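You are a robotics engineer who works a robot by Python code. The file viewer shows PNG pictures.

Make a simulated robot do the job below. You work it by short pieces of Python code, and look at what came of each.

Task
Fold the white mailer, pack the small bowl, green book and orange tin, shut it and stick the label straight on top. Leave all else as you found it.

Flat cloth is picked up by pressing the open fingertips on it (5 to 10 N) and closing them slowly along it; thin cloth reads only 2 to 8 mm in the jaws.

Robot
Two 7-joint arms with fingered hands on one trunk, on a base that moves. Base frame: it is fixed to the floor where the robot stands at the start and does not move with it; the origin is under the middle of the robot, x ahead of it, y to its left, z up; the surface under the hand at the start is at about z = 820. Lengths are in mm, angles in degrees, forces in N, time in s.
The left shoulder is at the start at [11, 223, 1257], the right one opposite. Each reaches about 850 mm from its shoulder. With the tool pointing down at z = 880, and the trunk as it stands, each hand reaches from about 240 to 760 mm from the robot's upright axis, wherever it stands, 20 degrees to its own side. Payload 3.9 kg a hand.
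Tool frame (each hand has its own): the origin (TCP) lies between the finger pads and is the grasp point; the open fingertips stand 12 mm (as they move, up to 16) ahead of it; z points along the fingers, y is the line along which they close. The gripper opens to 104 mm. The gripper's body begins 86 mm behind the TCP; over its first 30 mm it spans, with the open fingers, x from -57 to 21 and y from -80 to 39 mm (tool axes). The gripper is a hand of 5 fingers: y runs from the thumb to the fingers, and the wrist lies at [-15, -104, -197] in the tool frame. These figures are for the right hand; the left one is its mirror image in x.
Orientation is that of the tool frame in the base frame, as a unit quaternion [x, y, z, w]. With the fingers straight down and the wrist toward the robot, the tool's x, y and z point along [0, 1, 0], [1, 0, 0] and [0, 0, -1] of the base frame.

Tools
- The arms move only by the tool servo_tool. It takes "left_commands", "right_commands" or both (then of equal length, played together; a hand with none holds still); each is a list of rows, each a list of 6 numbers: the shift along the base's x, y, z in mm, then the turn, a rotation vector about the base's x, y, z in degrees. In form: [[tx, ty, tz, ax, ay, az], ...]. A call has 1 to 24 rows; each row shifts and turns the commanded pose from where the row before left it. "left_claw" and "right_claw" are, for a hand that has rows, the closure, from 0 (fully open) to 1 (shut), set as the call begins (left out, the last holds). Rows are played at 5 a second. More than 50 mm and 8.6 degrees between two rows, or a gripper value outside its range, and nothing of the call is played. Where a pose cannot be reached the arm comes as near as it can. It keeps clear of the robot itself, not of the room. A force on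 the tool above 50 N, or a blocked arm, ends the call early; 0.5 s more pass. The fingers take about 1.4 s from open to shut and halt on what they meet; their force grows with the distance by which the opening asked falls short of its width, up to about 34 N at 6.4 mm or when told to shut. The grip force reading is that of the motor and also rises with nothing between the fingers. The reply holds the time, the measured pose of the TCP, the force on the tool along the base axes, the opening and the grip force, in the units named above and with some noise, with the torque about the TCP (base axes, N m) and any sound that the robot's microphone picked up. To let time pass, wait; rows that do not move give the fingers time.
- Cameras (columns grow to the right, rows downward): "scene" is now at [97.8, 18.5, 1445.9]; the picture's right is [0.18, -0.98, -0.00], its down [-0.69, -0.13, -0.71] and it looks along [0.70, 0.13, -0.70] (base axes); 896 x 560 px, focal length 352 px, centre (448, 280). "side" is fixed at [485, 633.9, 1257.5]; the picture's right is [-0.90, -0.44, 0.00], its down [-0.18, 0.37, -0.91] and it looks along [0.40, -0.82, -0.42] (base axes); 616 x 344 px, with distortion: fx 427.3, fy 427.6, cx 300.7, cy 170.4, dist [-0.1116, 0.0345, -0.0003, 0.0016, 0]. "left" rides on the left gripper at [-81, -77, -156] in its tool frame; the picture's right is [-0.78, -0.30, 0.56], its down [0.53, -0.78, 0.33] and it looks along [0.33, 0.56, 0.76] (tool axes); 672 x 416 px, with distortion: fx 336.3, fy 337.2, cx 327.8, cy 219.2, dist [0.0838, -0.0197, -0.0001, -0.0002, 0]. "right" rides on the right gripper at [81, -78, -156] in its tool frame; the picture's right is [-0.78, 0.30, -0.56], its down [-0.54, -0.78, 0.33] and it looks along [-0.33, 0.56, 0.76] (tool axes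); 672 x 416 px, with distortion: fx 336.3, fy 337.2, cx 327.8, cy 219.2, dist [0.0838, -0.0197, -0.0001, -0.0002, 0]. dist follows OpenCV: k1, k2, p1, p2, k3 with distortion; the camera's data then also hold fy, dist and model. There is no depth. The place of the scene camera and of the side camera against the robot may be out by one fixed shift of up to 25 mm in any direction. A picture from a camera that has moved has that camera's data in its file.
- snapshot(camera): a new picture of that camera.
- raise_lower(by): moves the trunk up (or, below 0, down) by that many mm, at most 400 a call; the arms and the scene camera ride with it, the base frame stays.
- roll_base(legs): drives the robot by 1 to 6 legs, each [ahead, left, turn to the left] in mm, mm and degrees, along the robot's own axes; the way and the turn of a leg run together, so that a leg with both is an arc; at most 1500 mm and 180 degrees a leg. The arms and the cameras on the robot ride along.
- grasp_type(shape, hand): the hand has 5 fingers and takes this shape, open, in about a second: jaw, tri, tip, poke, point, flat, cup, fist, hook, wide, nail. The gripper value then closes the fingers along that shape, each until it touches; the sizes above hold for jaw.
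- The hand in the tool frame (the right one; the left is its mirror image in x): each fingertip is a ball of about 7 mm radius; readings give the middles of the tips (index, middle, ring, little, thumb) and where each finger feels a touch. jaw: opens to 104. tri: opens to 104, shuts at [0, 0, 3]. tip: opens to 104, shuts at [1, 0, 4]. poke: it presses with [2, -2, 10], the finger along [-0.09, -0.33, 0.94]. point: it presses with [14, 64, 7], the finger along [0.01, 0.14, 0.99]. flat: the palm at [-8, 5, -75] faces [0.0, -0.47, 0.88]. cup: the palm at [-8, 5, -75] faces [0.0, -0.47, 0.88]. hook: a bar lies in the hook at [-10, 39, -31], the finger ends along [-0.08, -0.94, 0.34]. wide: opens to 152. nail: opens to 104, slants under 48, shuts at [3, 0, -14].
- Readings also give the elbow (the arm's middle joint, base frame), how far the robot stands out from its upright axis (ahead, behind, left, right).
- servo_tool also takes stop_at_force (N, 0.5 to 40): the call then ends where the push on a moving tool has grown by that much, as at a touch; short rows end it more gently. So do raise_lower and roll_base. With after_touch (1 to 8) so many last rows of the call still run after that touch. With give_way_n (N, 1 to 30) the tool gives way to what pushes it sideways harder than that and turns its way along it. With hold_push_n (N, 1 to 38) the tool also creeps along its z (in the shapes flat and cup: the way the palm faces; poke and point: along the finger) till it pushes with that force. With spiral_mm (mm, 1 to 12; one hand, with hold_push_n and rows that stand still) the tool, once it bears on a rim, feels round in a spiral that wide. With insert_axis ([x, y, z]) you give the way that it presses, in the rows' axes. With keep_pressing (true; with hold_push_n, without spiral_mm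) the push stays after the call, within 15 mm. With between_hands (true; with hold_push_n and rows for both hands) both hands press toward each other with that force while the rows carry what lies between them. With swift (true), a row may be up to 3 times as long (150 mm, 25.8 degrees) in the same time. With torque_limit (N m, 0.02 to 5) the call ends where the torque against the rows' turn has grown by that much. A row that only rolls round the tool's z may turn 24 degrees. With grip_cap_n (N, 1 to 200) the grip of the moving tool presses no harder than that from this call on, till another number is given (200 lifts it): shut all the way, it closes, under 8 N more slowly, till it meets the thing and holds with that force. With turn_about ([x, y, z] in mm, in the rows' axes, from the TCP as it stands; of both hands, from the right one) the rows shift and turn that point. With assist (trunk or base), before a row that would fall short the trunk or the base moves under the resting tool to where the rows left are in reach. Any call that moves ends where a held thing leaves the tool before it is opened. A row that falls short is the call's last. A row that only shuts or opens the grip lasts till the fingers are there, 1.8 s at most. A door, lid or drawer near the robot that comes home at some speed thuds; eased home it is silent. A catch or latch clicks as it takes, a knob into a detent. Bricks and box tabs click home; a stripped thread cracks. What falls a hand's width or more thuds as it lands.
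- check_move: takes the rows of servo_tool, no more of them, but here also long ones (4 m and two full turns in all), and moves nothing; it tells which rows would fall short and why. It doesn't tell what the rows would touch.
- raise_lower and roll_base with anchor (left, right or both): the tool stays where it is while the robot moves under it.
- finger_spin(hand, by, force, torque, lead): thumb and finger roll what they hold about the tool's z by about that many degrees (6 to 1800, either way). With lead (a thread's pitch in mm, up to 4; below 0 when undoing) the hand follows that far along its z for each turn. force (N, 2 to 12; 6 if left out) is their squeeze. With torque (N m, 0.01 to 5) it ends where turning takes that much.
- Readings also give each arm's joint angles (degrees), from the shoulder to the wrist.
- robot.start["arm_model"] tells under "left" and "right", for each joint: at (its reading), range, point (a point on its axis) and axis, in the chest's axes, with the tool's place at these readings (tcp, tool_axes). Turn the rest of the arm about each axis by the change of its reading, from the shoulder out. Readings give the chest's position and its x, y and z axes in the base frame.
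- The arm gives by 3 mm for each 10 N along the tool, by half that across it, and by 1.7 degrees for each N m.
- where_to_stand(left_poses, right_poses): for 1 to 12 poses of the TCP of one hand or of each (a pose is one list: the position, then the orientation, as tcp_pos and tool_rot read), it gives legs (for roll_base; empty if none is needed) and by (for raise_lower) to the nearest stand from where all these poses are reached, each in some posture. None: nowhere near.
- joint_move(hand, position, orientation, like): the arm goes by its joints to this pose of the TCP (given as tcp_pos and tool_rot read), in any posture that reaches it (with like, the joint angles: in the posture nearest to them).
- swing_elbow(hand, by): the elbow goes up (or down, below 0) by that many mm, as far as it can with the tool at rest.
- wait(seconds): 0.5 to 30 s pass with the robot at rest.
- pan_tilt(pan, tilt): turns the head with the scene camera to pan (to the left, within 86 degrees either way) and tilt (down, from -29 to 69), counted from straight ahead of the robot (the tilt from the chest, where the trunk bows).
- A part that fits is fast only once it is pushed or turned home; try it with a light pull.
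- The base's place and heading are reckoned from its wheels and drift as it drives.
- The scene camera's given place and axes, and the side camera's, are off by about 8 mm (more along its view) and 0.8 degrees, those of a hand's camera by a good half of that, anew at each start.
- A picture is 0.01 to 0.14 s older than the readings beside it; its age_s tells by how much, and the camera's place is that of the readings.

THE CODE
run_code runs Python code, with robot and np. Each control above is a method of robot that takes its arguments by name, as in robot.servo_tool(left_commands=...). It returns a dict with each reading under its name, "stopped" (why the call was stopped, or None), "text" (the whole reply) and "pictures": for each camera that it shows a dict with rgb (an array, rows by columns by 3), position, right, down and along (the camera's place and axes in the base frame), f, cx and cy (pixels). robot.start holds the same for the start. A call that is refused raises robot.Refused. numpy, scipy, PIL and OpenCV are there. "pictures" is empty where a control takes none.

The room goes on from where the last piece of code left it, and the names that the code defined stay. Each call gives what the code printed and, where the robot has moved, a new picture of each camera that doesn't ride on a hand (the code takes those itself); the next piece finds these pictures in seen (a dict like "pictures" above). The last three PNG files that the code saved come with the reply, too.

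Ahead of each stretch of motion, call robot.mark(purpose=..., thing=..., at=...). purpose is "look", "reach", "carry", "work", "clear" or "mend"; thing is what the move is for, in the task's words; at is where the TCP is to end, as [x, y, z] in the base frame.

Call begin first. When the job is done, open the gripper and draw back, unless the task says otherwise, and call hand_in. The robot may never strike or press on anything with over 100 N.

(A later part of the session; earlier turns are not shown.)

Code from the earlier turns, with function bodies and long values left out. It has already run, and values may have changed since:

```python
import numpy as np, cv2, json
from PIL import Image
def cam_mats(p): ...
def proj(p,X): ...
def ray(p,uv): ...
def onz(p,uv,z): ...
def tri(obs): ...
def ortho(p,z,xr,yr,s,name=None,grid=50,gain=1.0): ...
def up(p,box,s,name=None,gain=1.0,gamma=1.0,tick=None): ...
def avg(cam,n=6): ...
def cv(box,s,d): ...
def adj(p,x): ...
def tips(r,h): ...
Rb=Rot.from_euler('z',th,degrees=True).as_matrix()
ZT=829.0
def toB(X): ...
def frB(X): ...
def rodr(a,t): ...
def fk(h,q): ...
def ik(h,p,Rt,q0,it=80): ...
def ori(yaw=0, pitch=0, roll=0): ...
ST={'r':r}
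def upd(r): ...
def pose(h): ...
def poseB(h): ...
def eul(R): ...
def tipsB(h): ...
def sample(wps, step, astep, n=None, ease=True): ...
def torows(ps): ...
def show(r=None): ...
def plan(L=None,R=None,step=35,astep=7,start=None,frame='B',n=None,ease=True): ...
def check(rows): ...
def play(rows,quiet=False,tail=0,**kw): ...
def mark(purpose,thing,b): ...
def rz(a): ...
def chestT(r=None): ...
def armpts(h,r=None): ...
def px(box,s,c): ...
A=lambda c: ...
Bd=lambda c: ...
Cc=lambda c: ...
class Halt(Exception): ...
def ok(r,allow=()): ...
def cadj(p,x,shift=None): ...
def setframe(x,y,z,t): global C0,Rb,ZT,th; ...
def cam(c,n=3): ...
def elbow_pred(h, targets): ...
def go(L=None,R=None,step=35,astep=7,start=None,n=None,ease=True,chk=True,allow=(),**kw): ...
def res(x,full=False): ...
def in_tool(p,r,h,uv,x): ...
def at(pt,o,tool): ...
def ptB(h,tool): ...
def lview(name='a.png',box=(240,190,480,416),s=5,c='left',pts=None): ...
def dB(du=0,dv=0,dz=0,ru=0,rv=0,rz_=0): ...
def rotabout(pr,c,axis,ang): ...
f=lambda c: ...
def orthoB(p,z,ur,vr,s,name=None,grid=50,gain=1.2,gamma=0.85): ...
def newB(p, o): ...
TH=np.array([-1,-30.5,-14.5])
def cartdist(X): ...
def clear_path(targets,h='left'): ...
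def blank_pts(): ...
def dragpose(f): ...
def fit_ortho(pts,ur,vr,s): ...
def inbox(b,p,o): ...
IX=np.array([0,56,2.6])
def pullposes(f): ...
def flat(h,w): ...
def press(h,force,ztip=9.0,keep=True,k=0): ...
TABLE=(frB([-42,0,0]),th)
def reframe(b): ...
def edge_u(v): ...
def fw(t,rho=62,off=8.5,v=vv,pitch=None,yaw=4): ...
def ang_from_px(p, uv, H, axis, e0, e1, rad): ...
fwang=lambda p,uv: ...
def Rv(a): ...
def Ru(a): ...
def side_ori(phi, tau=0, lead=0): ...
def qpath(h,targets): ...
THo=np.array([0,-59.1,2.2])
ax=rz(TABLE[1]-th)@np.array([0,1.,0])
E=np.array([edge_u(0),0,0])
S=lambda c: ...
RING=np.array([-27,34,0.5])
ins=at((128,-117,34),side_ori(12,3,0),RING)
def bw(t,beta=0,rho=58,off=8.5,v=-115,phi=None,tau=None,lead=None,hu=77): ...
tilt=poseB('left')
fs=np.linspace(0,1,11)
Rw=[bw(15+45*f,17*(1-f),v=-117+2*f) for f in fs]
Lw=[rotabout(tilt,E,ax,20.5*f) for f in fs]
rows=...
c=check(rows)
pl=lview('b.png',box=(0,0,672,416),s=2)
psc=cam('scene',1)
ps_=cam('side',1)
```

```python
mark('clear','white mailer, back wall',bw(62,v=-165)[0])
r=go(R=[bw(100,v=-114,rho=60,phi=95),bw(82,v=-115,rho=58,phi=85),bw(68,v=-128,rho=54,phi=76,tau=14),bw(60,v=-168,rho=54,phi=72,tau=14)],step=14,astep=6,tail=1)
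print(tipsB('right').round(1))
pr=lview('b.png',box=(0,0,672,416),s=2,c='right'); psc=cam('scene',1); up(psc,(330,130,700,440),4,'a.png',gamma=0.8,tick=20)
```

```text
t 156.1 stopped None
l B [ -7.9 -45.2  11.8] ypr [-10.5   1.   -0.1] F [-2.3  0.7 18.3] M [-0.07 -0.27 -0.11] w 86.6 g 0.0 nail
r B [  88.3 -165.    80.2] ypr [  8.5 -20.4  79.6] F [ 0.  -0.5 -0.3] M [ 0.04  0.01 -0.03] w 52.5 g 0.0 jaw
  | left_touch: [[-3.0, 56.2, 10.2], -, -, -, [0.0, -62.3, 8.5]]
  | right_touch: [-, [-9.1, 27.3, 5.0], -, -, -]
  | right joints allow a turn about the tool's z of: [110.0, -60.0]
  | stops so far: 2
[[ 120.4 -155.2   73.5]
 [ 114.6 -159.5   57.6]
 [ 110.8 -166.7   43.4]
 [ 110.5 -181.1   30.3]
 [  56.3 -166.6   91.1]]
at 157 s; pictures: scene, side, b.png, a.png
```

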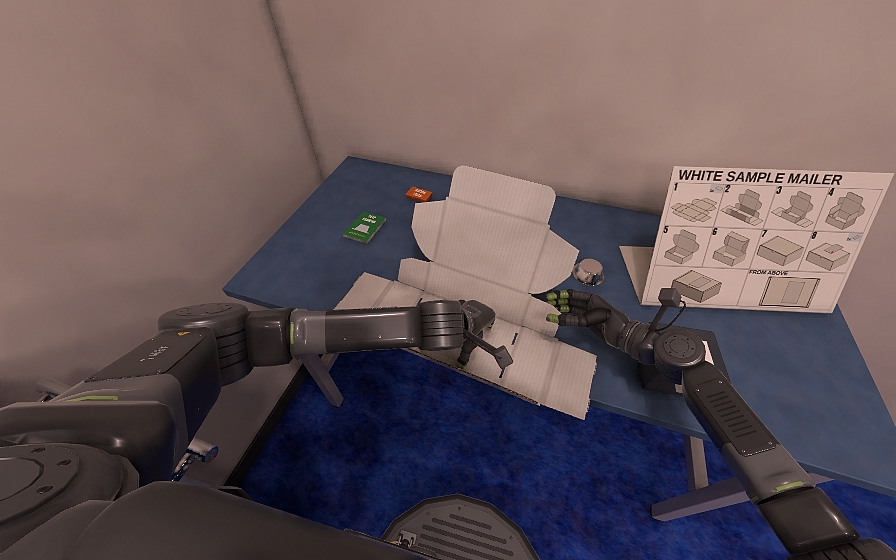

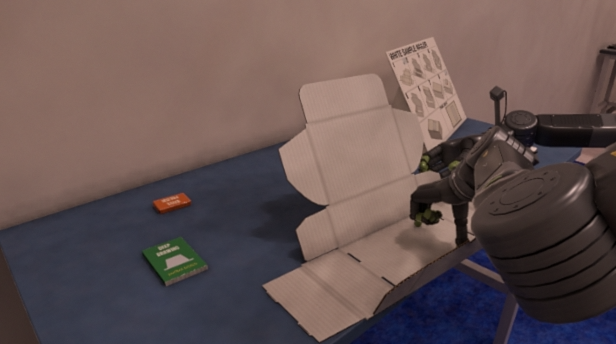

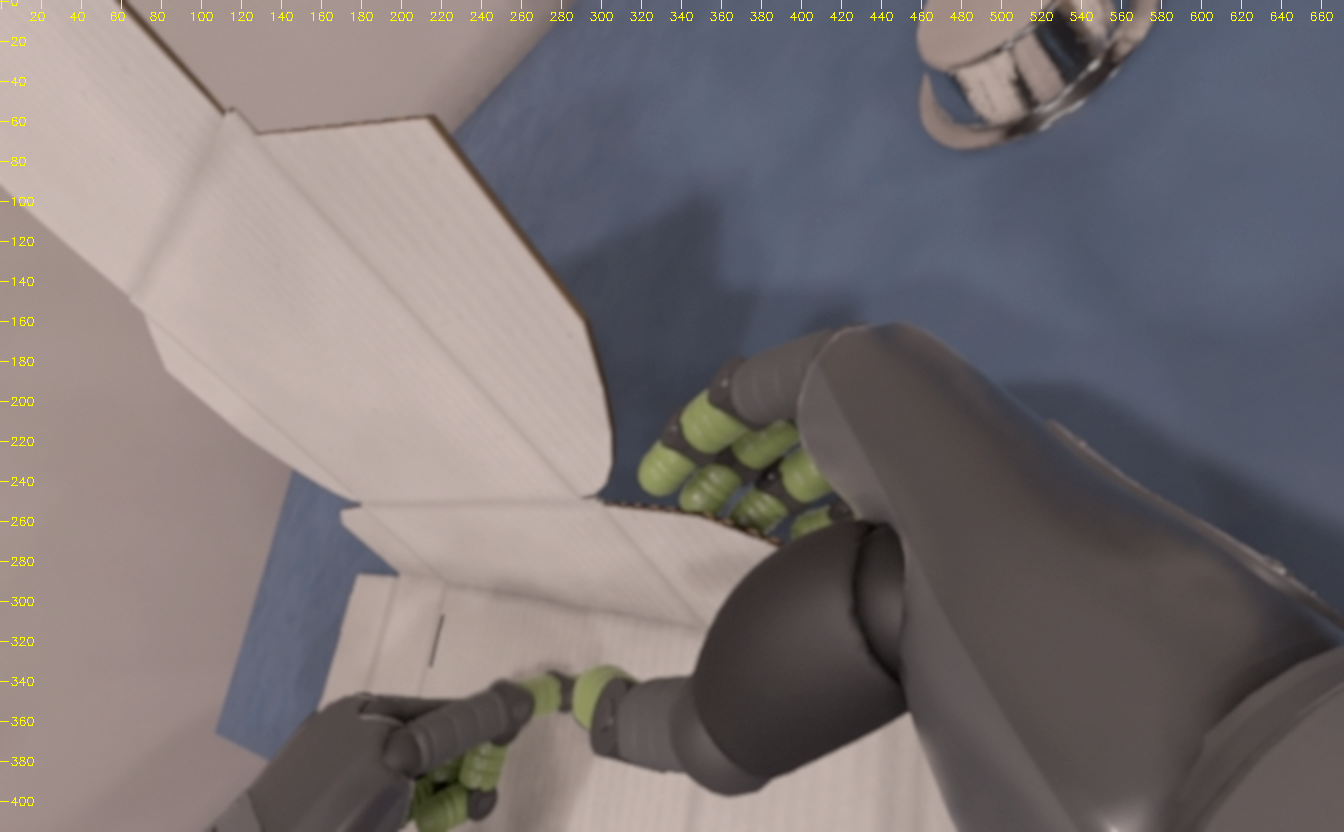

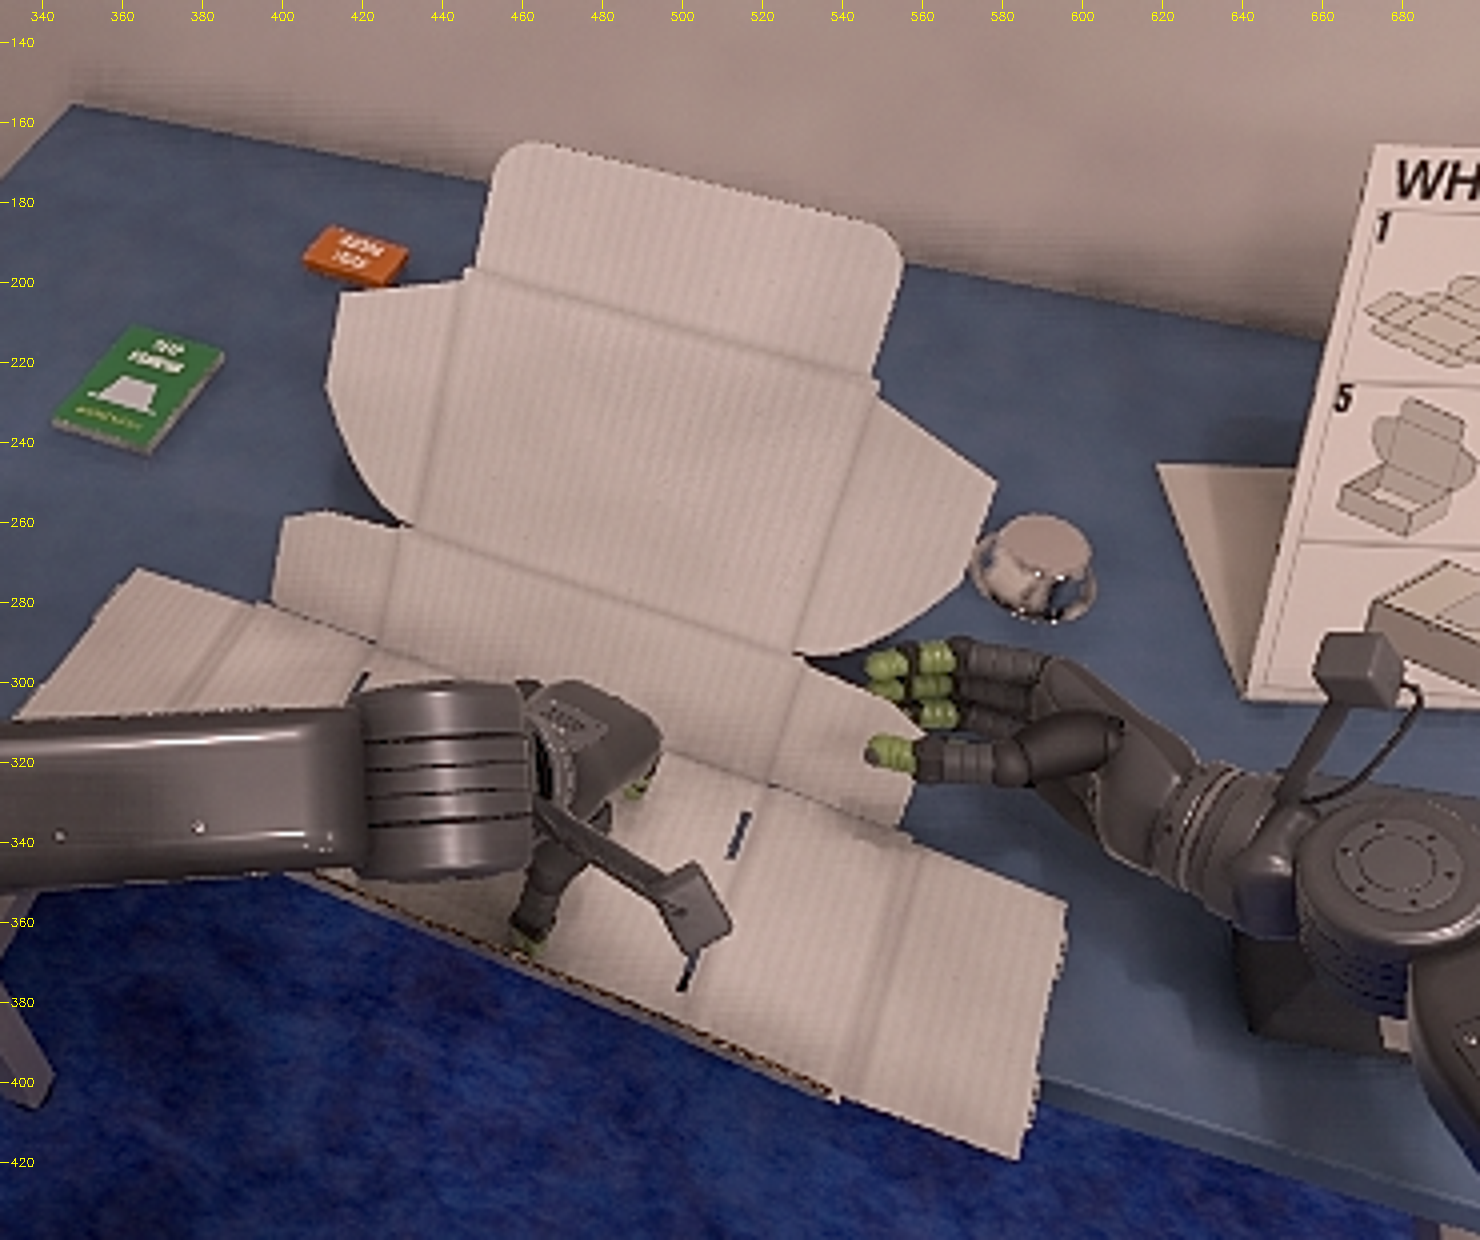

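```python
def T(R=np.eye(3),t=(0,0,0)):
    A=np.eye(4);A[:3,:3]=R;A[:3,3]=t;return A
def Rx(a): return Ru(a)
def panels(a):
    # each panel: (4x4, polygon in its xy plane); local x leaves the hinge, z is the inner side
    g=lambda k:a.get(k,0); Pn={}
    Pn['base']=(T(t=(0,0,1)),[(-76.5,-119),(77,-119),(77,119),(-76.5,119)])
    def hinge(par,pos,yaw,ang): return par@T(rz(yaw),pos)@T(Rv(-ang))
    b=Pn['base'][0]
    F=hinge(b,(-76.5,0,0),180,g('F')); Bk=hinge(b,(77,0,0),0,g('B'))
    Pn['front']=(F,[(0,-118),(77,-118),(77,-11),(66,-5),(66,5),(77,11),(77,118),(0,118)]); Pn['back']=(Bk,[(0,-118),(78,-118),(78,118),(0,118)])
    ear=[(0,2.5),(68,2.5),(72,6),(72,60),(47,73),(0,75.5)]
    for nm,par,sg in [('eFL',F,-1),('eFR',F,1),('eBL',Bk,1),('eBR',Bk,-1)]:
        Pn[nm]=(hinge(par,(0,118*sg,0),90*sg,g(nm)),[(s,-t*sg) for s,t in ear])
    L=hinge(Bk,(78,0,0),0,g('L')); Pn['lid']=(L,[(0,-110),(150,-110),(150,110),(0,110)])
    dust=[(0,2),(12,4),(25,11),(40,23),(55,42),(68,66),(68,119),(0,143)]
    for nm,sg in [('dL',1),('dR',-1)]: Pn[nm]=(hinge(L,(0,110*sg,0),90*sg,g(nm)),[(s,-t*sg) for s,t in dust])
    Pn['tuck']=(hinge(L,(150,0,0),0,g('T')),[(0,-107),(52,-105),(65,-98),(71,-85),(71,85),(65,98),(52,105),(0,107)])
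    for s,sg in [('L',1),('R',-1)]:
        o=hinge(b,(0,119.5*sg,0),90*sg,g('o'+s)); Pn['out'+s]=(o,[(0,-78.5),(78,-78.5),(78,78.5),(0,78.5)])
        st=hinge(o,(78,0,0),0,g('s'+s)); Pn['strip'+s]=(st,[(0,-74.5),(7,-74.5),(7,74.5),(0,74.5)])
        i=hinge(st,(7,0,0),0,g('i'+s)); Pn['in'+s]=(i,[(0,-74),(74.5,-71),(74.5,71),(0,74)])
    return Pn
def pverts(Pn,k): A,poly=Pn[k]; return np.c_[np.array(poly,float),np.zeros(len(poly))]@A[:3,:3].T+A[:3,3]
def overlay(p,a,box,s,name,gamma=0.8,only=None,extra=None):
    im=up(p,box,s,gamma=gamma,tick=20); Pn=panels(a)
    for k in Pn:
        if only and k not in only: continue
        V=pverts(Pn,k); V=np.vstack([np.linspace(x,y,8) for x,y in zip(V,np.roll(V,-1,0))]); uv=proj(p,frB(V))
        q=((uv-np.array(box[:2])+.5)*s)
        for x,y,o1,o2 in zip(q,q[1:],uv,uv[1:]):
            if o1[0]>-5e3 and o2[0]>-5e3: cv2.line(im,tuple(int(t) for t in x),tuple(int(t) for t in y),(0,255,255),1,cv2.LINE_AA)
    if extra is not None:
        for (c,rr) in extra:
            uv=proj(p,frB([c]))[0]; d=np.dot(frB(c)-p['position'],p['along'])
            if uv[0]>-5e3: cv2.circle(im,tuple(int(t) for t in (uv-np.array(box[:2])+.5)*s),int(rr*p['f']/d*s),(255,80,80),1,cv2.LINE_AA)
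    if name: Image.fromarray(im).save(name)
    return im
def chain(base,tip,Ls,sgn,k=0.8):
    # planar finger from base to tip, bulging to sgn*y
    d=np.array(tip[1:])-np.array(base[1:]); D=np.linalg.norm(d)
    def pts(f):
        an=np.cumsum([0,f,f*k]); return np.vstack([[0,0],np.cumsum(np.array(Ls)[:,None]*np.c_[-sgn*np.sin(an),np.cos(an)],0)])
    fs=np.linspace(0,2.0,100); f=fs[np.argmin([abs(np.linalg.norm(pts(x)[-1])-D) for x in fs])]; Q=pts(f)
    a=np.arctan2(d[1],d[0])-np.arctan2(Q[-1,1],Q[-1,0]); Q=Q@np.array([[np.cos(a),np.sin(a)],[-np.sin(a),np.cos(a)]])*D/np.linalg.norm(Q[-1])+np.array(base[1:])
    return np.c_[np.linspace(base[0],tip[0],4),Q]
def jawtips(w):
    f=(103.6-w)/103.6; A=np.array([[6,58,3],[-11,59,4],[-28,59,0],[-43,57,-19],[0,-59,2.]]); Bq=np.array([[6,7,4],[-11,7,4],[-27,8,0],[-42,10,-10],[0,-8,3.]]); return A+(Bq-A)*f
def handmodel(h,ft):
    ft=np.array(ft,float).copy(); S=[]
    if h=='left': ft[:,0]*=-1
    def cap(a,b,r0,r1,nm,n=4):
        for t in np.linspace(0,1,n): S.append((np.array(a)*(1-t)+np.array(b)*t,r0*(1-t)+r1*t,nm))
    for i,(m,sc) in enumerate([((6,25,-80),1),((-11,25,-85),1.09),((-27,23,-84),1.05),((-43,21,-80),0.86)]):
        Q=chain(m,ft[i],np.array([46,25,17])*sc,1); nm='imrl'[i]
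        cap(Q[0],Q[1],10,8.5,nm+'P'); cap(Q[1],Q[2],8.5,7.5,nm+'M'); cap(Q[2],Q[3],7.5,7,nm+'D',3)
    Q=chain((0,-30,-102),ft[4],[47,37,25],-1,1.8); cap(Q[0],Q[1],18,14,'thenar'); cap(Q[1],Q[2],11,10,'tP'); cap(Q[2],Q[3],9,8,'tD')
    for x in (-42,-27,-11,5): cap((x,-40,-119),(x,18,-88),16,14,'palm',5)
    cap((-15,-55,-130),(-15,-80,-165),33,35,'wrist',3); S.append((np.array([-15,-104,-197.]),65,'J6'))
    S.append((np.array([85,-85,-165.]),27,'cam')); cap((15,-75,-155),(70,-85,-165),10,10,'brk')
    Cn=np.array([s[0] for s in S]); 
    if h=='left': Cn[:,0]*=-1
    return Cn,np.array([s[1] for s in S]),[s[2] for s in S]
def place(hm,pr): return hm[0]@pr[1].T+pr[0],hm[1],hm[2]
def pdist(Pn,k,Cn):
    A,poly=Pn[k]; q=(Cn-A[:3,3])@A[:3,:3]; cont=np.array(poly,np.float32)
    d2=np.array([max(0,-cv2.pointPolygonTest(cont,(float(x),float(y)),True)) for x,y in q[:,:2]]); return np.hypot(d2,q[:,2])-1
def tabledist(Cn):
    q=(frB(Cn)-TABLE[0])@rz(TABLE[1]); return np.hypot(np.maximum(-q[:,0],0),np.maximum(np.maximum(q[:,2],-30-q[:,2]),0))
def near(hp,a,thr=4,others=()):
    Cn,Rr,Nm=hp; Pn=panels(a) if a is not None else {}; out=[]
    for k in Pn:
        d=pdist(Pn,k,Cn)-Rr
        parts={}
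        for i in np.where(d<thr)[0]: parts[Nm[i]]=min(parts.get(Nm[i],99),round(d[i]))
        if parts: out.append(f"{k}:{parts}")
    d=tabledist(Cn)-Rr
    if d.min()<thr: out.append(f"table:{Nm[d.argmin()]} {d.min():.0f}")
    for o in others:
        D=np.linalg.norm(Cn[:,None]-o[0][None],axis=2)-Rr[:,None]-o[1][None]; i,j=np.unravel_index(D.argmin(),D.shape)
        if D.min()<25: out.append(f"hand:{Nm[i]}-{o[2][j]} {D.min():.0f}")
    return ' '.join(out).replace("'","")
def curhand(h): return place(handmodel(h,ST['r'][h+'_fingertips']),poseB(h))
ANG=dict(F=72,B=62)
eh=lambda h:list(zip(*curhand(h)[:2]))
overlay(psc,ANG,(330,130,700,440),4,'a.png',extra=eh('right'))
overlay(pr,ANG,(0,0,672,416),2,'b.png',extra=eh('left'))
print(near(curhand('right'),ANG),'|',near(curhand('left'),ANG))
```

```text
eBR:{iD: 4, mD: -1, rD: 2} | base:{iD: 0, tD: 0} table:iD 2
at 157 s; pictures: a.png, b.png
```

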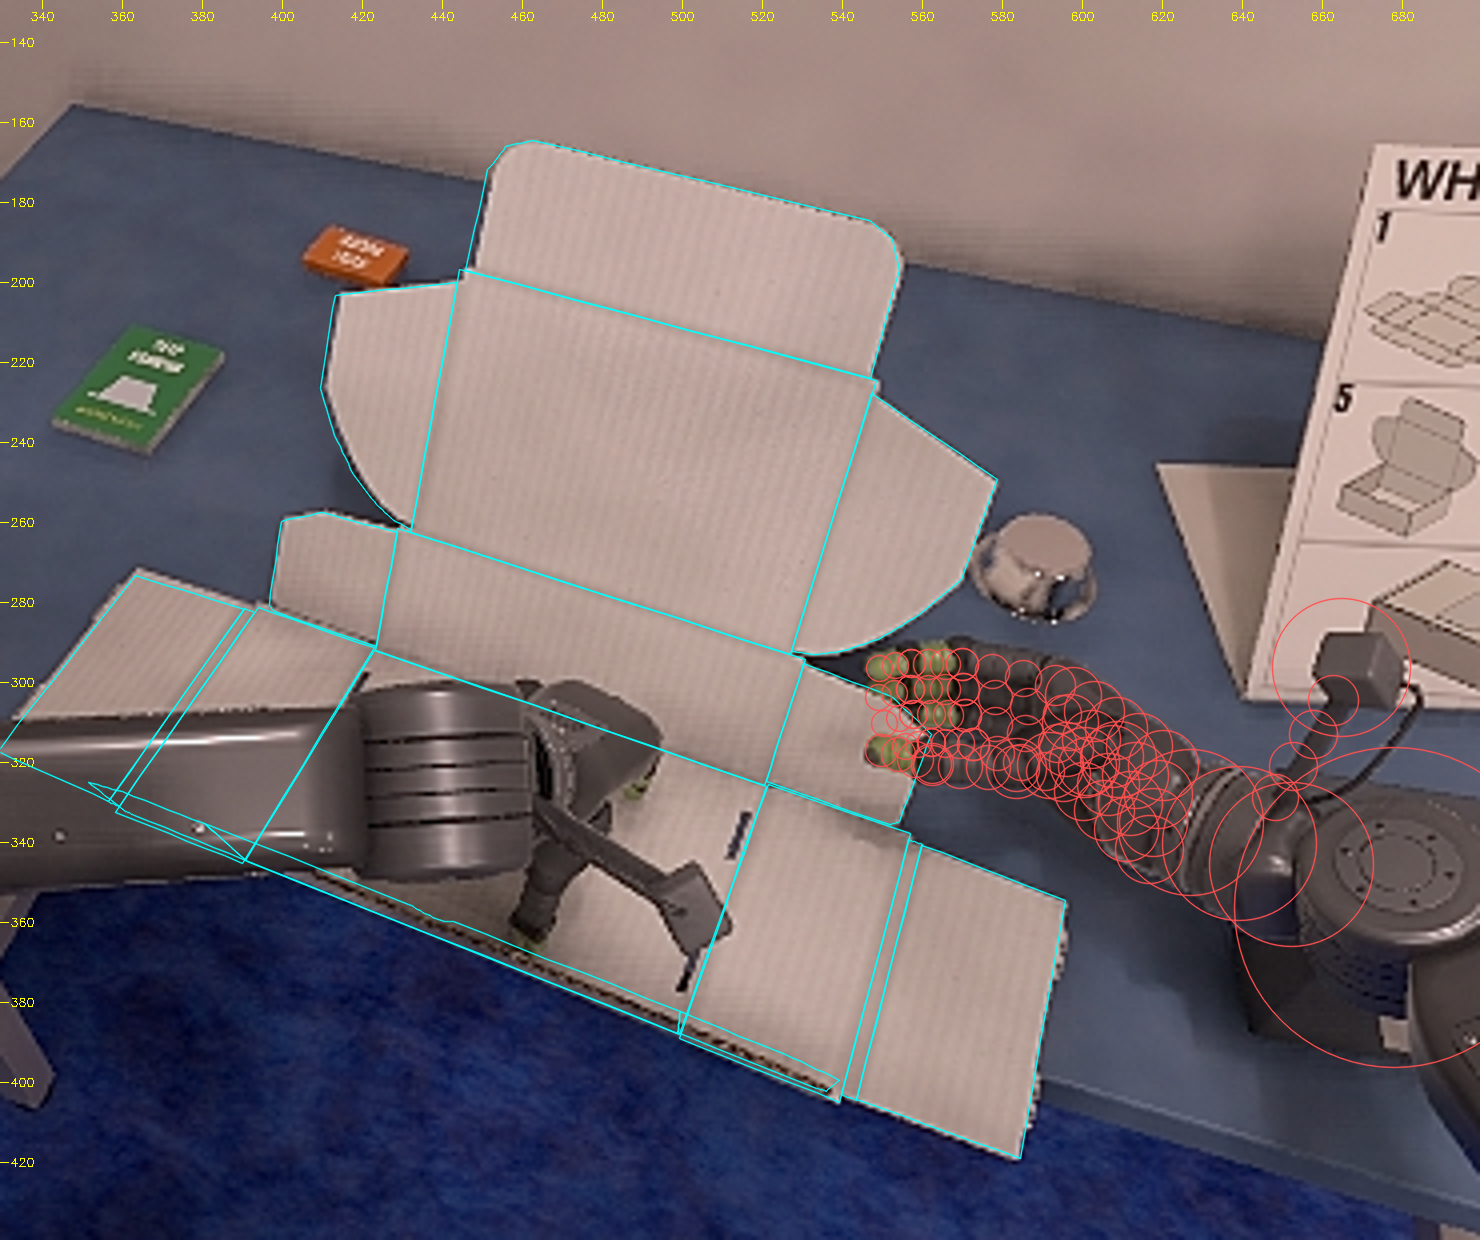

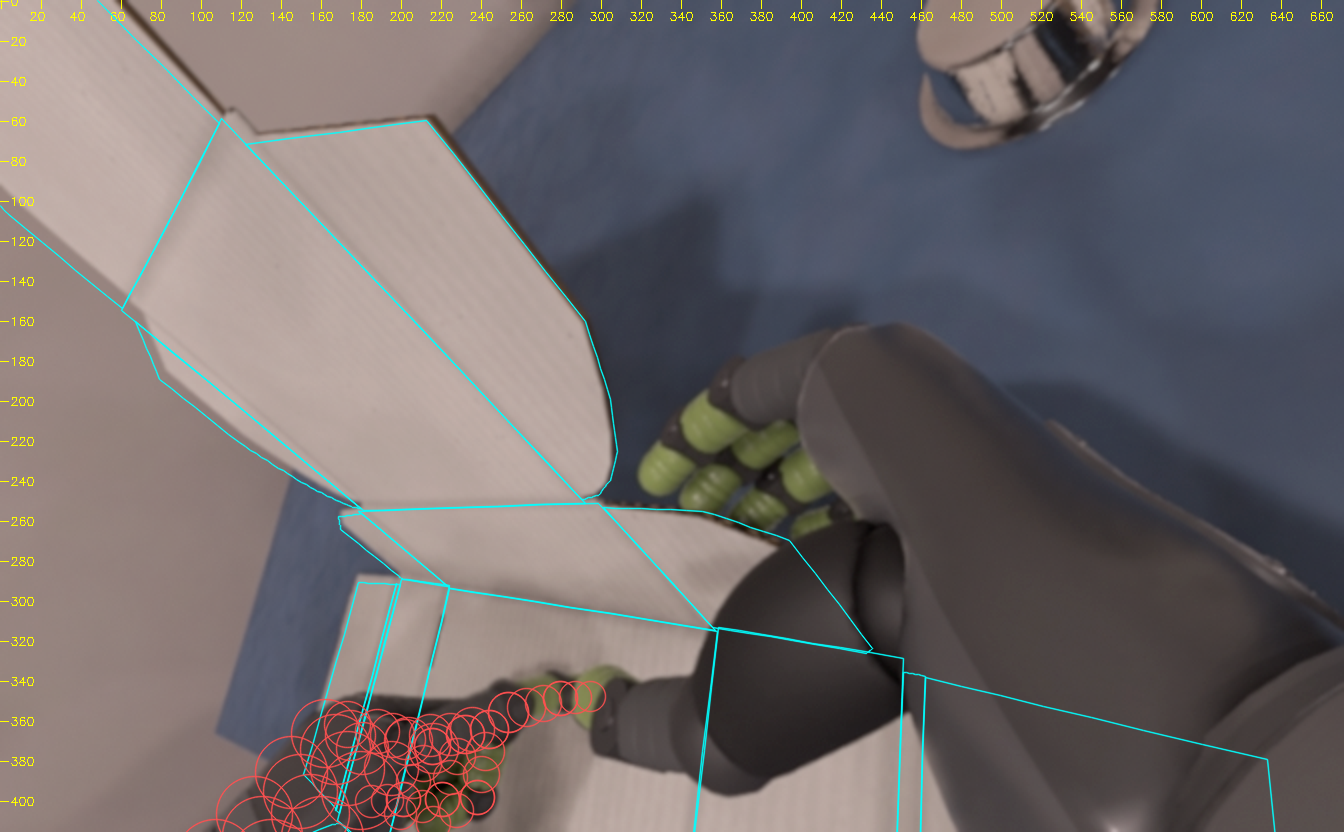

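```python
def onpanel(a,k,x,y,off):
    A=panels(a)[k][0]; return A[:3,:3]@np.array([x,y,-off])+A[:3,3]
def earpt(a,k,s,t,off=8.5):
    sg=dict(eFL=-1,eFR=1,eBL=1,eBR=-1)[k]; return onpanel(a,k,s,-t*sg,off)
MID=np.array([-11.3,32.6,3.8]); THj=np.array([-0.3,-33.7,3.3])
hmR=handmodel('right',ST['r']['right_fingertips']); hmL=handmodel('left',[[0.1,56.2,2.4],[8.5,-3.5,-47.1],[24.6,-6.8,-55.3],[36.6,-7.9,-61.4],[-0.5,-59.1,2.2]])
oH=ori(-18,0,0); hold=at((-47,92,9),oH,THo); HL=place(hmL,hold)
print('hold',hold[0].round(),near(HL,dict(F=68,B=90)))
BE=[]
for psi,thb,o in [(0,66,side_ori(76,14,12)),(8,80,side_ori(84,16,12)),(30,84,side_ori(88,18,10)),(55,78,side_ori(88,18,6)),(80,70,side_ori(85,18,3)),(105,63,side_ori(80,18,0)),(125,59,side_ori(78,18,0)),(142,57,side_ori(76,18,0))]:
    a=dict(F=68,B=thb,eBR=psi); w=at(earpt(a,'eBR',50,50),o,MID); BE.append(w)
    print(psi,w[0].round(),near(place(hmR,w),a,others=[HL]))
FE=[]
for psi,thf,o in [(0,66,side_ori(95,25,0)),(8,82,side_ori(98,25,0)),(30,87,side_ori(100,25,0)),(55,83,side_ori(100,25,0)),(80,77,side_ori(100,25,0)),(105,70,side_ori(100,25,0)),(125,66,side_ori(100,25,0)),(142,63,side_ori(100,25,0))]:
    a=dict(F=thf,B=60,eBR=72,eFR=psi); w=at(earpt(a,'eFR',50,45,9),o,THj); FE.append(w)
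    print(psi,w[0].round(),near(place(hmR,w),a,others=[HL]))
o=side_ori(90,22,0)
trans=[BE[5],(BE[3][0]+np.array([5,-12,3]),BE[4][1]),((0,-200,70),o),((-60,-218,66),o),(FE[0][0]+np.array([-8,-42,3]),FE[0][1]),(FE[0][0]+np.array([-6,0,0]),FE[0][1])]
for w in trans: print(np.round(w[0]),near(place(hmR,(np.array(w[0],float),w[1])),dict(F=68,B=60,eBR=72),others=[HL]))
qpath('right',BE[::3]+trans+FE[::3])
```

```text
hold [ 9. 74. 11.] base:{iD: 0, tD: -1} table:tD 1
0 [  78. -174.   64.] eBR:{iD: -1, mD: 1}
8 [  57. -175.   67.] eBR:{iD: 0, mD: 1}
30 [  34. -171.   67.] eBR:{iD: -3, mD: 1}
55 [  20. -157.   71.] eBR:{iD: -5, mD: 1}
80 [  18. -136.   79.] eBR:{iD: -5, mD: 1}
105 [  25. -112.   86.] eBR:{iD: -4, mD: 1}
125 [ 34. -94.  86.] eBR:{iD: -1, mD: 0}
142 [ 44. -82.  82.] eBR:{iD: 1, mD: 0, rD: 2}
0 [ -69. -170.   43.] eFR:{tP: 3, tD: 0} outR:{lD: 3} stripR:{lD: 3}
8 [ -51. -170.   51.] eFR:{tD: 0}
30 [ -29. -166.   54.] eFR:{tD: 0}
55 [ -13. -154.   57.] eFR:{tD: 0}
80 [  -7. -136.   63.] eFR:{tD: 0} eBR:{iM: 2, iD: 2, mM: 0, mD: -7, rD: -1}
105 [ -11. -114.   68.] eFR:{tD: 0} eBR:{mP: 4, mM: -2, rM: -6, rD: -6, lD: -5}
125 [-20. -97.  68.] eFR:{tD: 0} eBR:{rP: -3, rM: -3, lM: -7, lD: -4}
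142 [-30. -85.  65.] eFR:{tD: 0} eBR:{lP: -1, lM: -1}
[  25. -112.   86.] eBR:{iM: -3, iD: 3, mM: -5, mD: -5, rM: -4, rD: -5, lD: -2}
[  25. -169.   74.] 
[   0 -200   70] 
[ -60 -218   66] 
[ -77. -212.   46.] 
[ -75. -170.   43.] outR:{lD: 3} stripR:{lD: 3}
[  78. -174.   64.] q [ 20.  26. -31.  74. 104. -36.  16.] err 0.0 elbow [-251. -512.  183.] J6 [  15. -382.  116.]
[  20. -157.   71.] q [  8.  28. -32.  92.  88. -22.  19.] err 0.0 elbow [-306. -532.  171.] J6 [ -63. -357.  124.]
[ 34. -94.  86.] q [  8.  14. -28.  95.  42. -30.  60.] err 0.0 elbow [-316. -459.  144.] J6 [ -71. -280.  153.]
[  25. -112.   86.] q [  6.  18. -29.  97.  45. -27.  59.] err 0.0 elbow [-322. -482.  149.] J6 [ -81. -298.  150.]
[  25. -169.   74.] q [ 14.  37. -44.  94.  81. -10.  37.] err 0.0 elbow [-281. -569.  201.] J6 [ -69. -363.  131.]
[   0 -200   70] q [  6.  41. -40. 101.  70.  -7.  40.] err 0.0 elbow [-315. -593.  206.] J6 [-104. -389.  130.]
[ -60 -218   66] q [ -7.  44. -36. 109.  65.  -4.  41.] err 0.0 elbow [-364. -616.  216.] J6 [-164. -407.  126.]
[ -77. -212.   46.] q [ -6.  45. -41. 107.  63.   1.  37.] err 0.0 elbow [-362. -617.  217.] J6 [-180. -401.  107.]
[ -75. -170.   43.] q [ -9.  33. -34. 106.  58.  -8.  33.] err 0.0 elbow [-387. -566.  178.] J6 [-178. -359.  104.]
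[ -69. -170.   43.] q [ -7.  33. -34. 105.  58.  -8.  34.] err 0.0 elbow [-380. -566.  178.] J6 [-172. -359.  104.]
[ -13. -154.   57.] q [  8.  36. -46.  98.  65.  -2.  33.] err 0.0 elbow [-305. -568.  191.] J6 [-114. -347.  111.]
[-20. -97.  68.] q [  2.  20. -34.  98.  52. -15.  31.] err 0.0 elbow [-343. -493.  148.] J6 [-120. -290.  121.]
at 157 s; pictures: none, as the robot has not moved
```

```python
import inspect
np.set_printoptions(suppress=True,linewidth=200)
print('BE'); 
for p,o in BE: print(np.round(p,1),eul(o).round(1))
print('trans')
for p,o in trans: print(np.round(p,1),eul(o).round(1))
print('FE')
for p,o in FE: print(np.round(p,1),eul(o).round(1))
print(THo,THj,MID,RING,IX,TH)
show()
ps=cam('scene'); pd=cam('side')
Image.fromarray(up(ps,(250,100,750,460),2.4,gamma=0.8,tick=20)).save('a.png')
Image.fromarray(up(pd,(100,40,560,344),2.6,gamma=0.8,tick=20)).save('b.png')
```

```text
BE
[  77.7 -173.7   63.7] [  8.7 -16.3  78.7]
[  57.4 -174.8   66.8] [10.  -9.  75.4]
[  33.7 -170.7   67.3] [ 8.9 -5.  72.6]
[  20.5 -156.6   71.4] [ 5.1 -3.7 72.3]
[  18.  -135.9   79.4] [ 1.3 -5.7 72.2]
[  24.6 -111.7   85.6] [-3.1 -9.5 71.7]
[ 33.9 -94.4  85.6] [ -3.8 -11.4  71.6]
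[ 43.9 -81.6  82.4] [ -4.4 -13.3  71.5]
trans
[  24.6 -111.7   85.6] [-3.1 -9.5 71.7]
[  25.5 -168.6   74.4] [ 1.3 -5.7 72.2]
[   0 -200   70] [ 0. -0. 68.]
[ -60 -218   66] [ 0. -0. 68.]
[ -77.5 -211.6   45.8] [ 2.1  4.5 64.9]
[ -75.5 -169.6   42.8] [ 2.1  4.5 64.9]
FE
[ -69.5 -169.6   42.8] [ 2.1  4.5 64.9]
[ -51.4 -169.6   51.2] [ 3.4  7.2 64.8]
[ -28.5 -166.2   53.8] [ 4.3  9.1 64.7]
[ -13.3 -154.4   57. ] [ 4.3  9.1 64.7]
[  -7.  -135.9   62.5] [ 4.3  9.1 64.7]
[ -11.2 -114.1   67.6] [ 4.3  9.1 64.7]
[-19.5 -97.1  67.8] [ 4.3  9.1 64.7]
[-30.  -84.5  65.3] [ 4.3  9.1 64.7]
[  0.  -59.1   2.2] [ -0.3 -33.7   3.3] [-11.3  32.6   3.8] [-27.   34.    0.5] [ 0.  56.   2.6] [ -1.  -30.5 -14.5]
t 156.1 stopped None
l B [ -7.9 -45.2  11.8] ypr [-10.5   1.   -0.1] F [-2.3  0.7 18.3] M [-0.07 -0.27 -0.11] w 86.6 g 0.0 nail
r B [  88.3 -165.    80.2] ypr [  8.5 -20.4  79.6] F [ 0.  -0.5 -0.3] M [ 0.04  0.01 -0.03] w 52.5 g 0.0 jaw
  | left_touch: [[-3.0, 56.2, 10.2], -, -, -, [0.0, -62.3, 8.5]]
  | right_touch: [-, [-9.1, 27.3, 5.0], -, -, -]
  | right joints allow a turn about the tool's z of: [110.0, -60.0]
  | stops so far: 2
at 161 s; pictures: a.png, b.png
```

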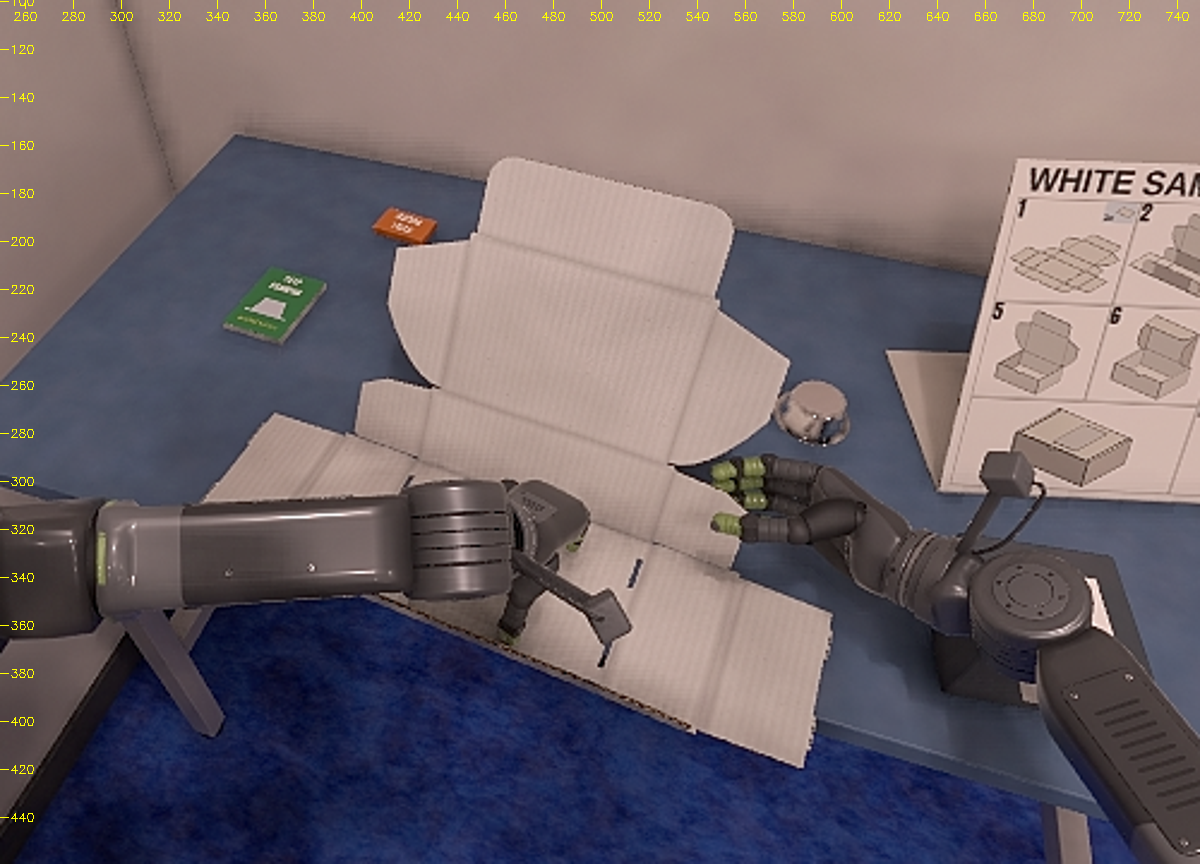

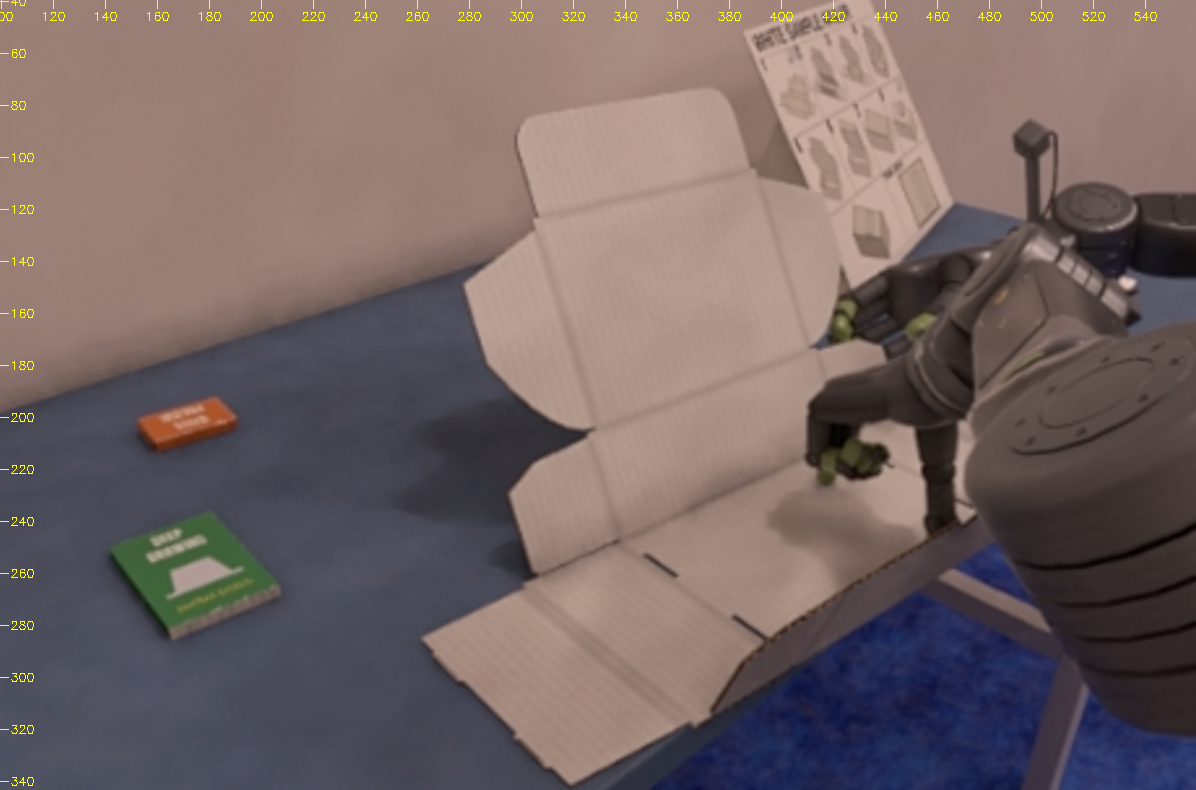

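```python
a0=dict(F=68,B=60)
overlay(ps,a0,(320,140,640,440),3.2,'a.png')
overlay(pd,a0,(240,50,500,344),3.4,'b.png')
oH=ori(-18,0,0); hold=at((-47,92,9),oH,THo)
print(hold[0], near(place(HL if 'HL' in globals() and isinstance(HL,tuple) else hmL,hold),a0))
print(clear_path([(poseB('left')[0]+[0,0,15],poseB('left')[1]),(hold[0]+[0,0,15],hold[1]),hold]))
print(type(HL),type(hmL),type(hmR))
print(ST['r']['left_joint angles'],ST['r']['right_joint angles'])
```

```text
[ 9.20744011 73.73709563 11.2       ] base:{iD: -3, tD: -4} back:{iD: -4, tD: -6} eBL:{iD: -4} outL:{iD: -3} table:tP -10
(91, array([ 426.,  396., 1130.]), array([ 551.,  140., 1029.]), array([ 50.,  47., -81.,  96.,  39., -40.,  37.]))
<class 'tuple'> <class 'tuple'> <class 'tuple'>
[44.3, 33.3, -78.8, 101.7, 18.3, -59.4, 58.6] [23.5, 27.9, -35.8, 75.0, 101.9, -35.0, 26.3]
at 161 s; pictures: a.png, b.png
```

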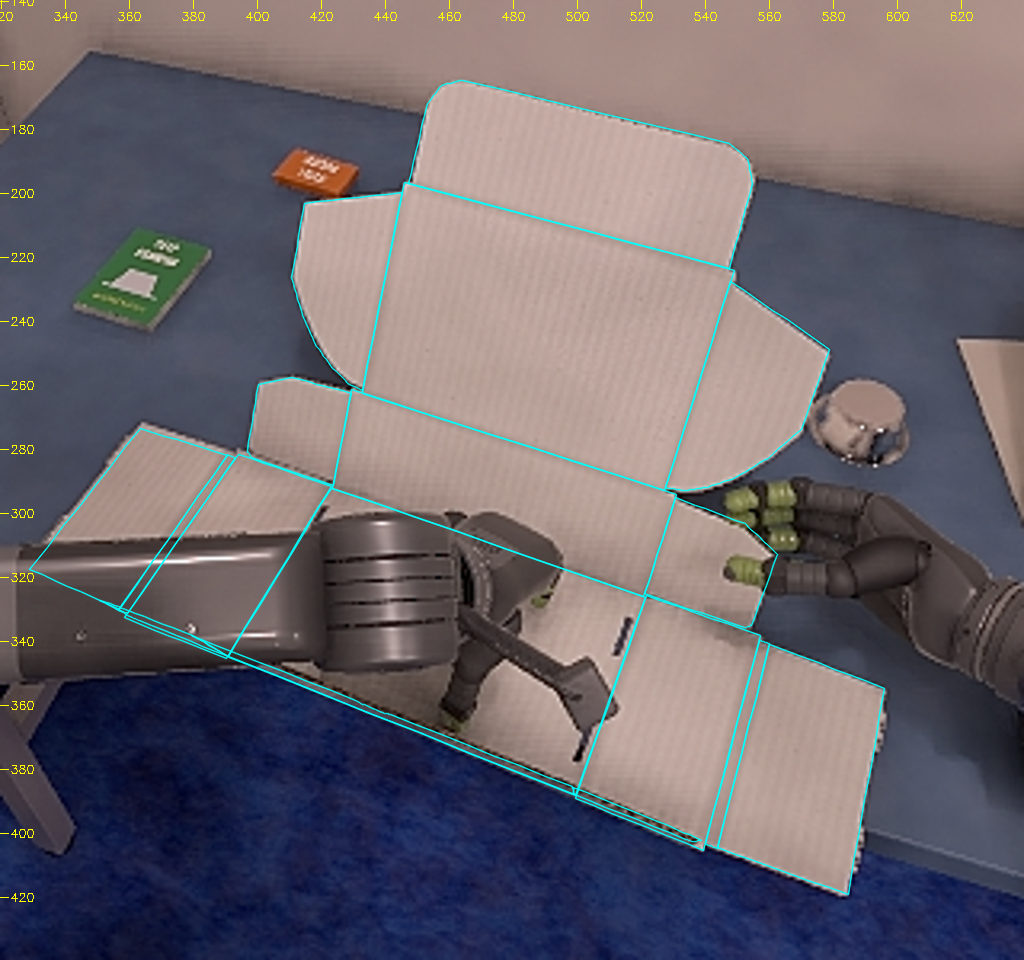

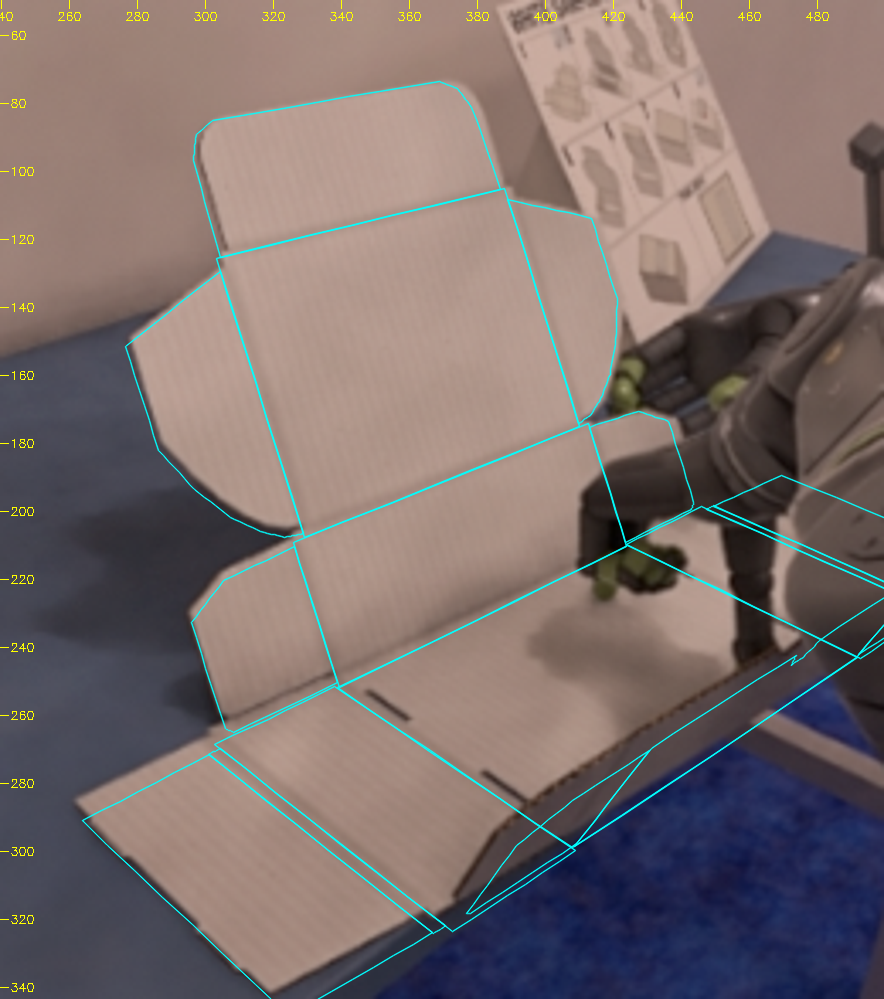

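```python
print(near(place(hmL,hold),a0))
mark('reach','white mailer (hold its floor)',hold[0])
pL,oL=poseB('left')
go(L=[(pL+[0,8,18],oL),(hold[0]+[0,-10,17],oH),(hold[0]+[0,0,12],oH)],quiet=True)
print(tipsB('left').round(1))
r=press('left',20)
print(tipsB('left').round(1))
```

```text
base:{iD: 0, tD: -1} table:tD 1
[[ 63.3  58.2   8.2]
 [  7.6  86.3  60.4]
 [  9.7 101.2  67.8]
 [ 12.8 113.5  75.4]
 [-48.4  94.1  11.7]]
t 164.7 stopped None
l B [ 9.5 74.6  9. ] ypr [-17.6  -0.    0. ] F [-2.8  1.3 19.2] M [-0.1  -0.28  0.  ] w 101.6 g 0.0 nail
r B [  88.2 -164.4   80.7] ypr [  8.6 -20.3  79.7] F [0.5 0.4 0.3] M [ 0.05  0.01 -0.02] w 52.3 g 0.0 jaw
  | left_mean force: [-2.29, 2.24, 18.62]
  | left_still pressing with: 20
  | left_touch: [[-0.3, 58.8, 7.6], -, -, -, [0.1, -59.7, 6.9]]
  | right_mean force: [0.22, -0.11, -0.21]
  | right_touch: [-, [-8.6, 27.3, 5.7], -, -, -]
  | left joints allow a turn about the tool's z of: [20.0, -180.0]
  | stops so far: 2
[[ 65.1  58.3   7.3]
 [  8.4  85.2  56.9]
 [ 10.5 100.1  64.3]
 [ 13.4 112.4  71.8]
 [-47.8  92.5   7.2]]
at 165 s; pictures: scene, side
```

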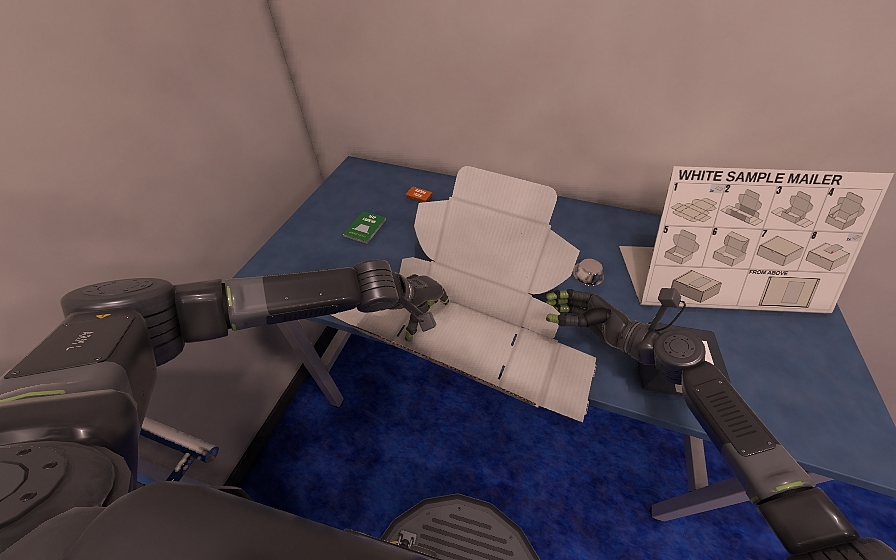

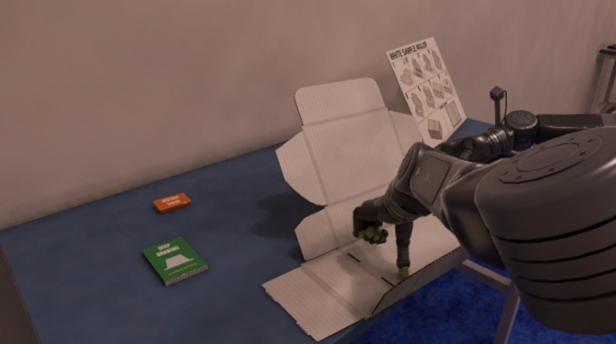

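```python
mark('work','white mailer (fold right back ear in)',BE[-1][0])
r=go(R=BE[:4],step=20)
ps=cam('scene',2); pd=cam('side',2)
overlay(ps,dict(F=68,B=72,eBR=65),(400,180,640,420),4,'a.png',only=['back','eBR','base','lid','front'])
Image.fromarray(up(pd,(300,80,500,280),4,gamma=0.8,tick=20)).save('b.png')
```

```text
t 166.6 stopped None
l B [12.4 73.7  8.9] ypr [-17.5   0.5   0.2] F [-2.7  2.1 19.7] M [-0.23 -0.56  0.12] w 94.0 g 0.2 nail
r B [  19.6 -160.2   70.5] ypr [ 4.7 -3.9 72.2] F [ 1.5 -1.1 -0.8] M [-0.02  0.04 -0.03] w 52.0 g 0.0 jaw
  | left_still pressing with: 20
  | left_touch: [[-1.9, 61.6, 6.7], -, -, -, [-0.4, -62.4, 6.5]]
  | right_touch: [[8.4, 31.3, 9.6], -, -, -, -]
  | right joints allow a turn about the tool's z of: [0.0, 0.0]
  | stops so far: 2
at 168 s; pictures: scene, side, a.png, b.png
```

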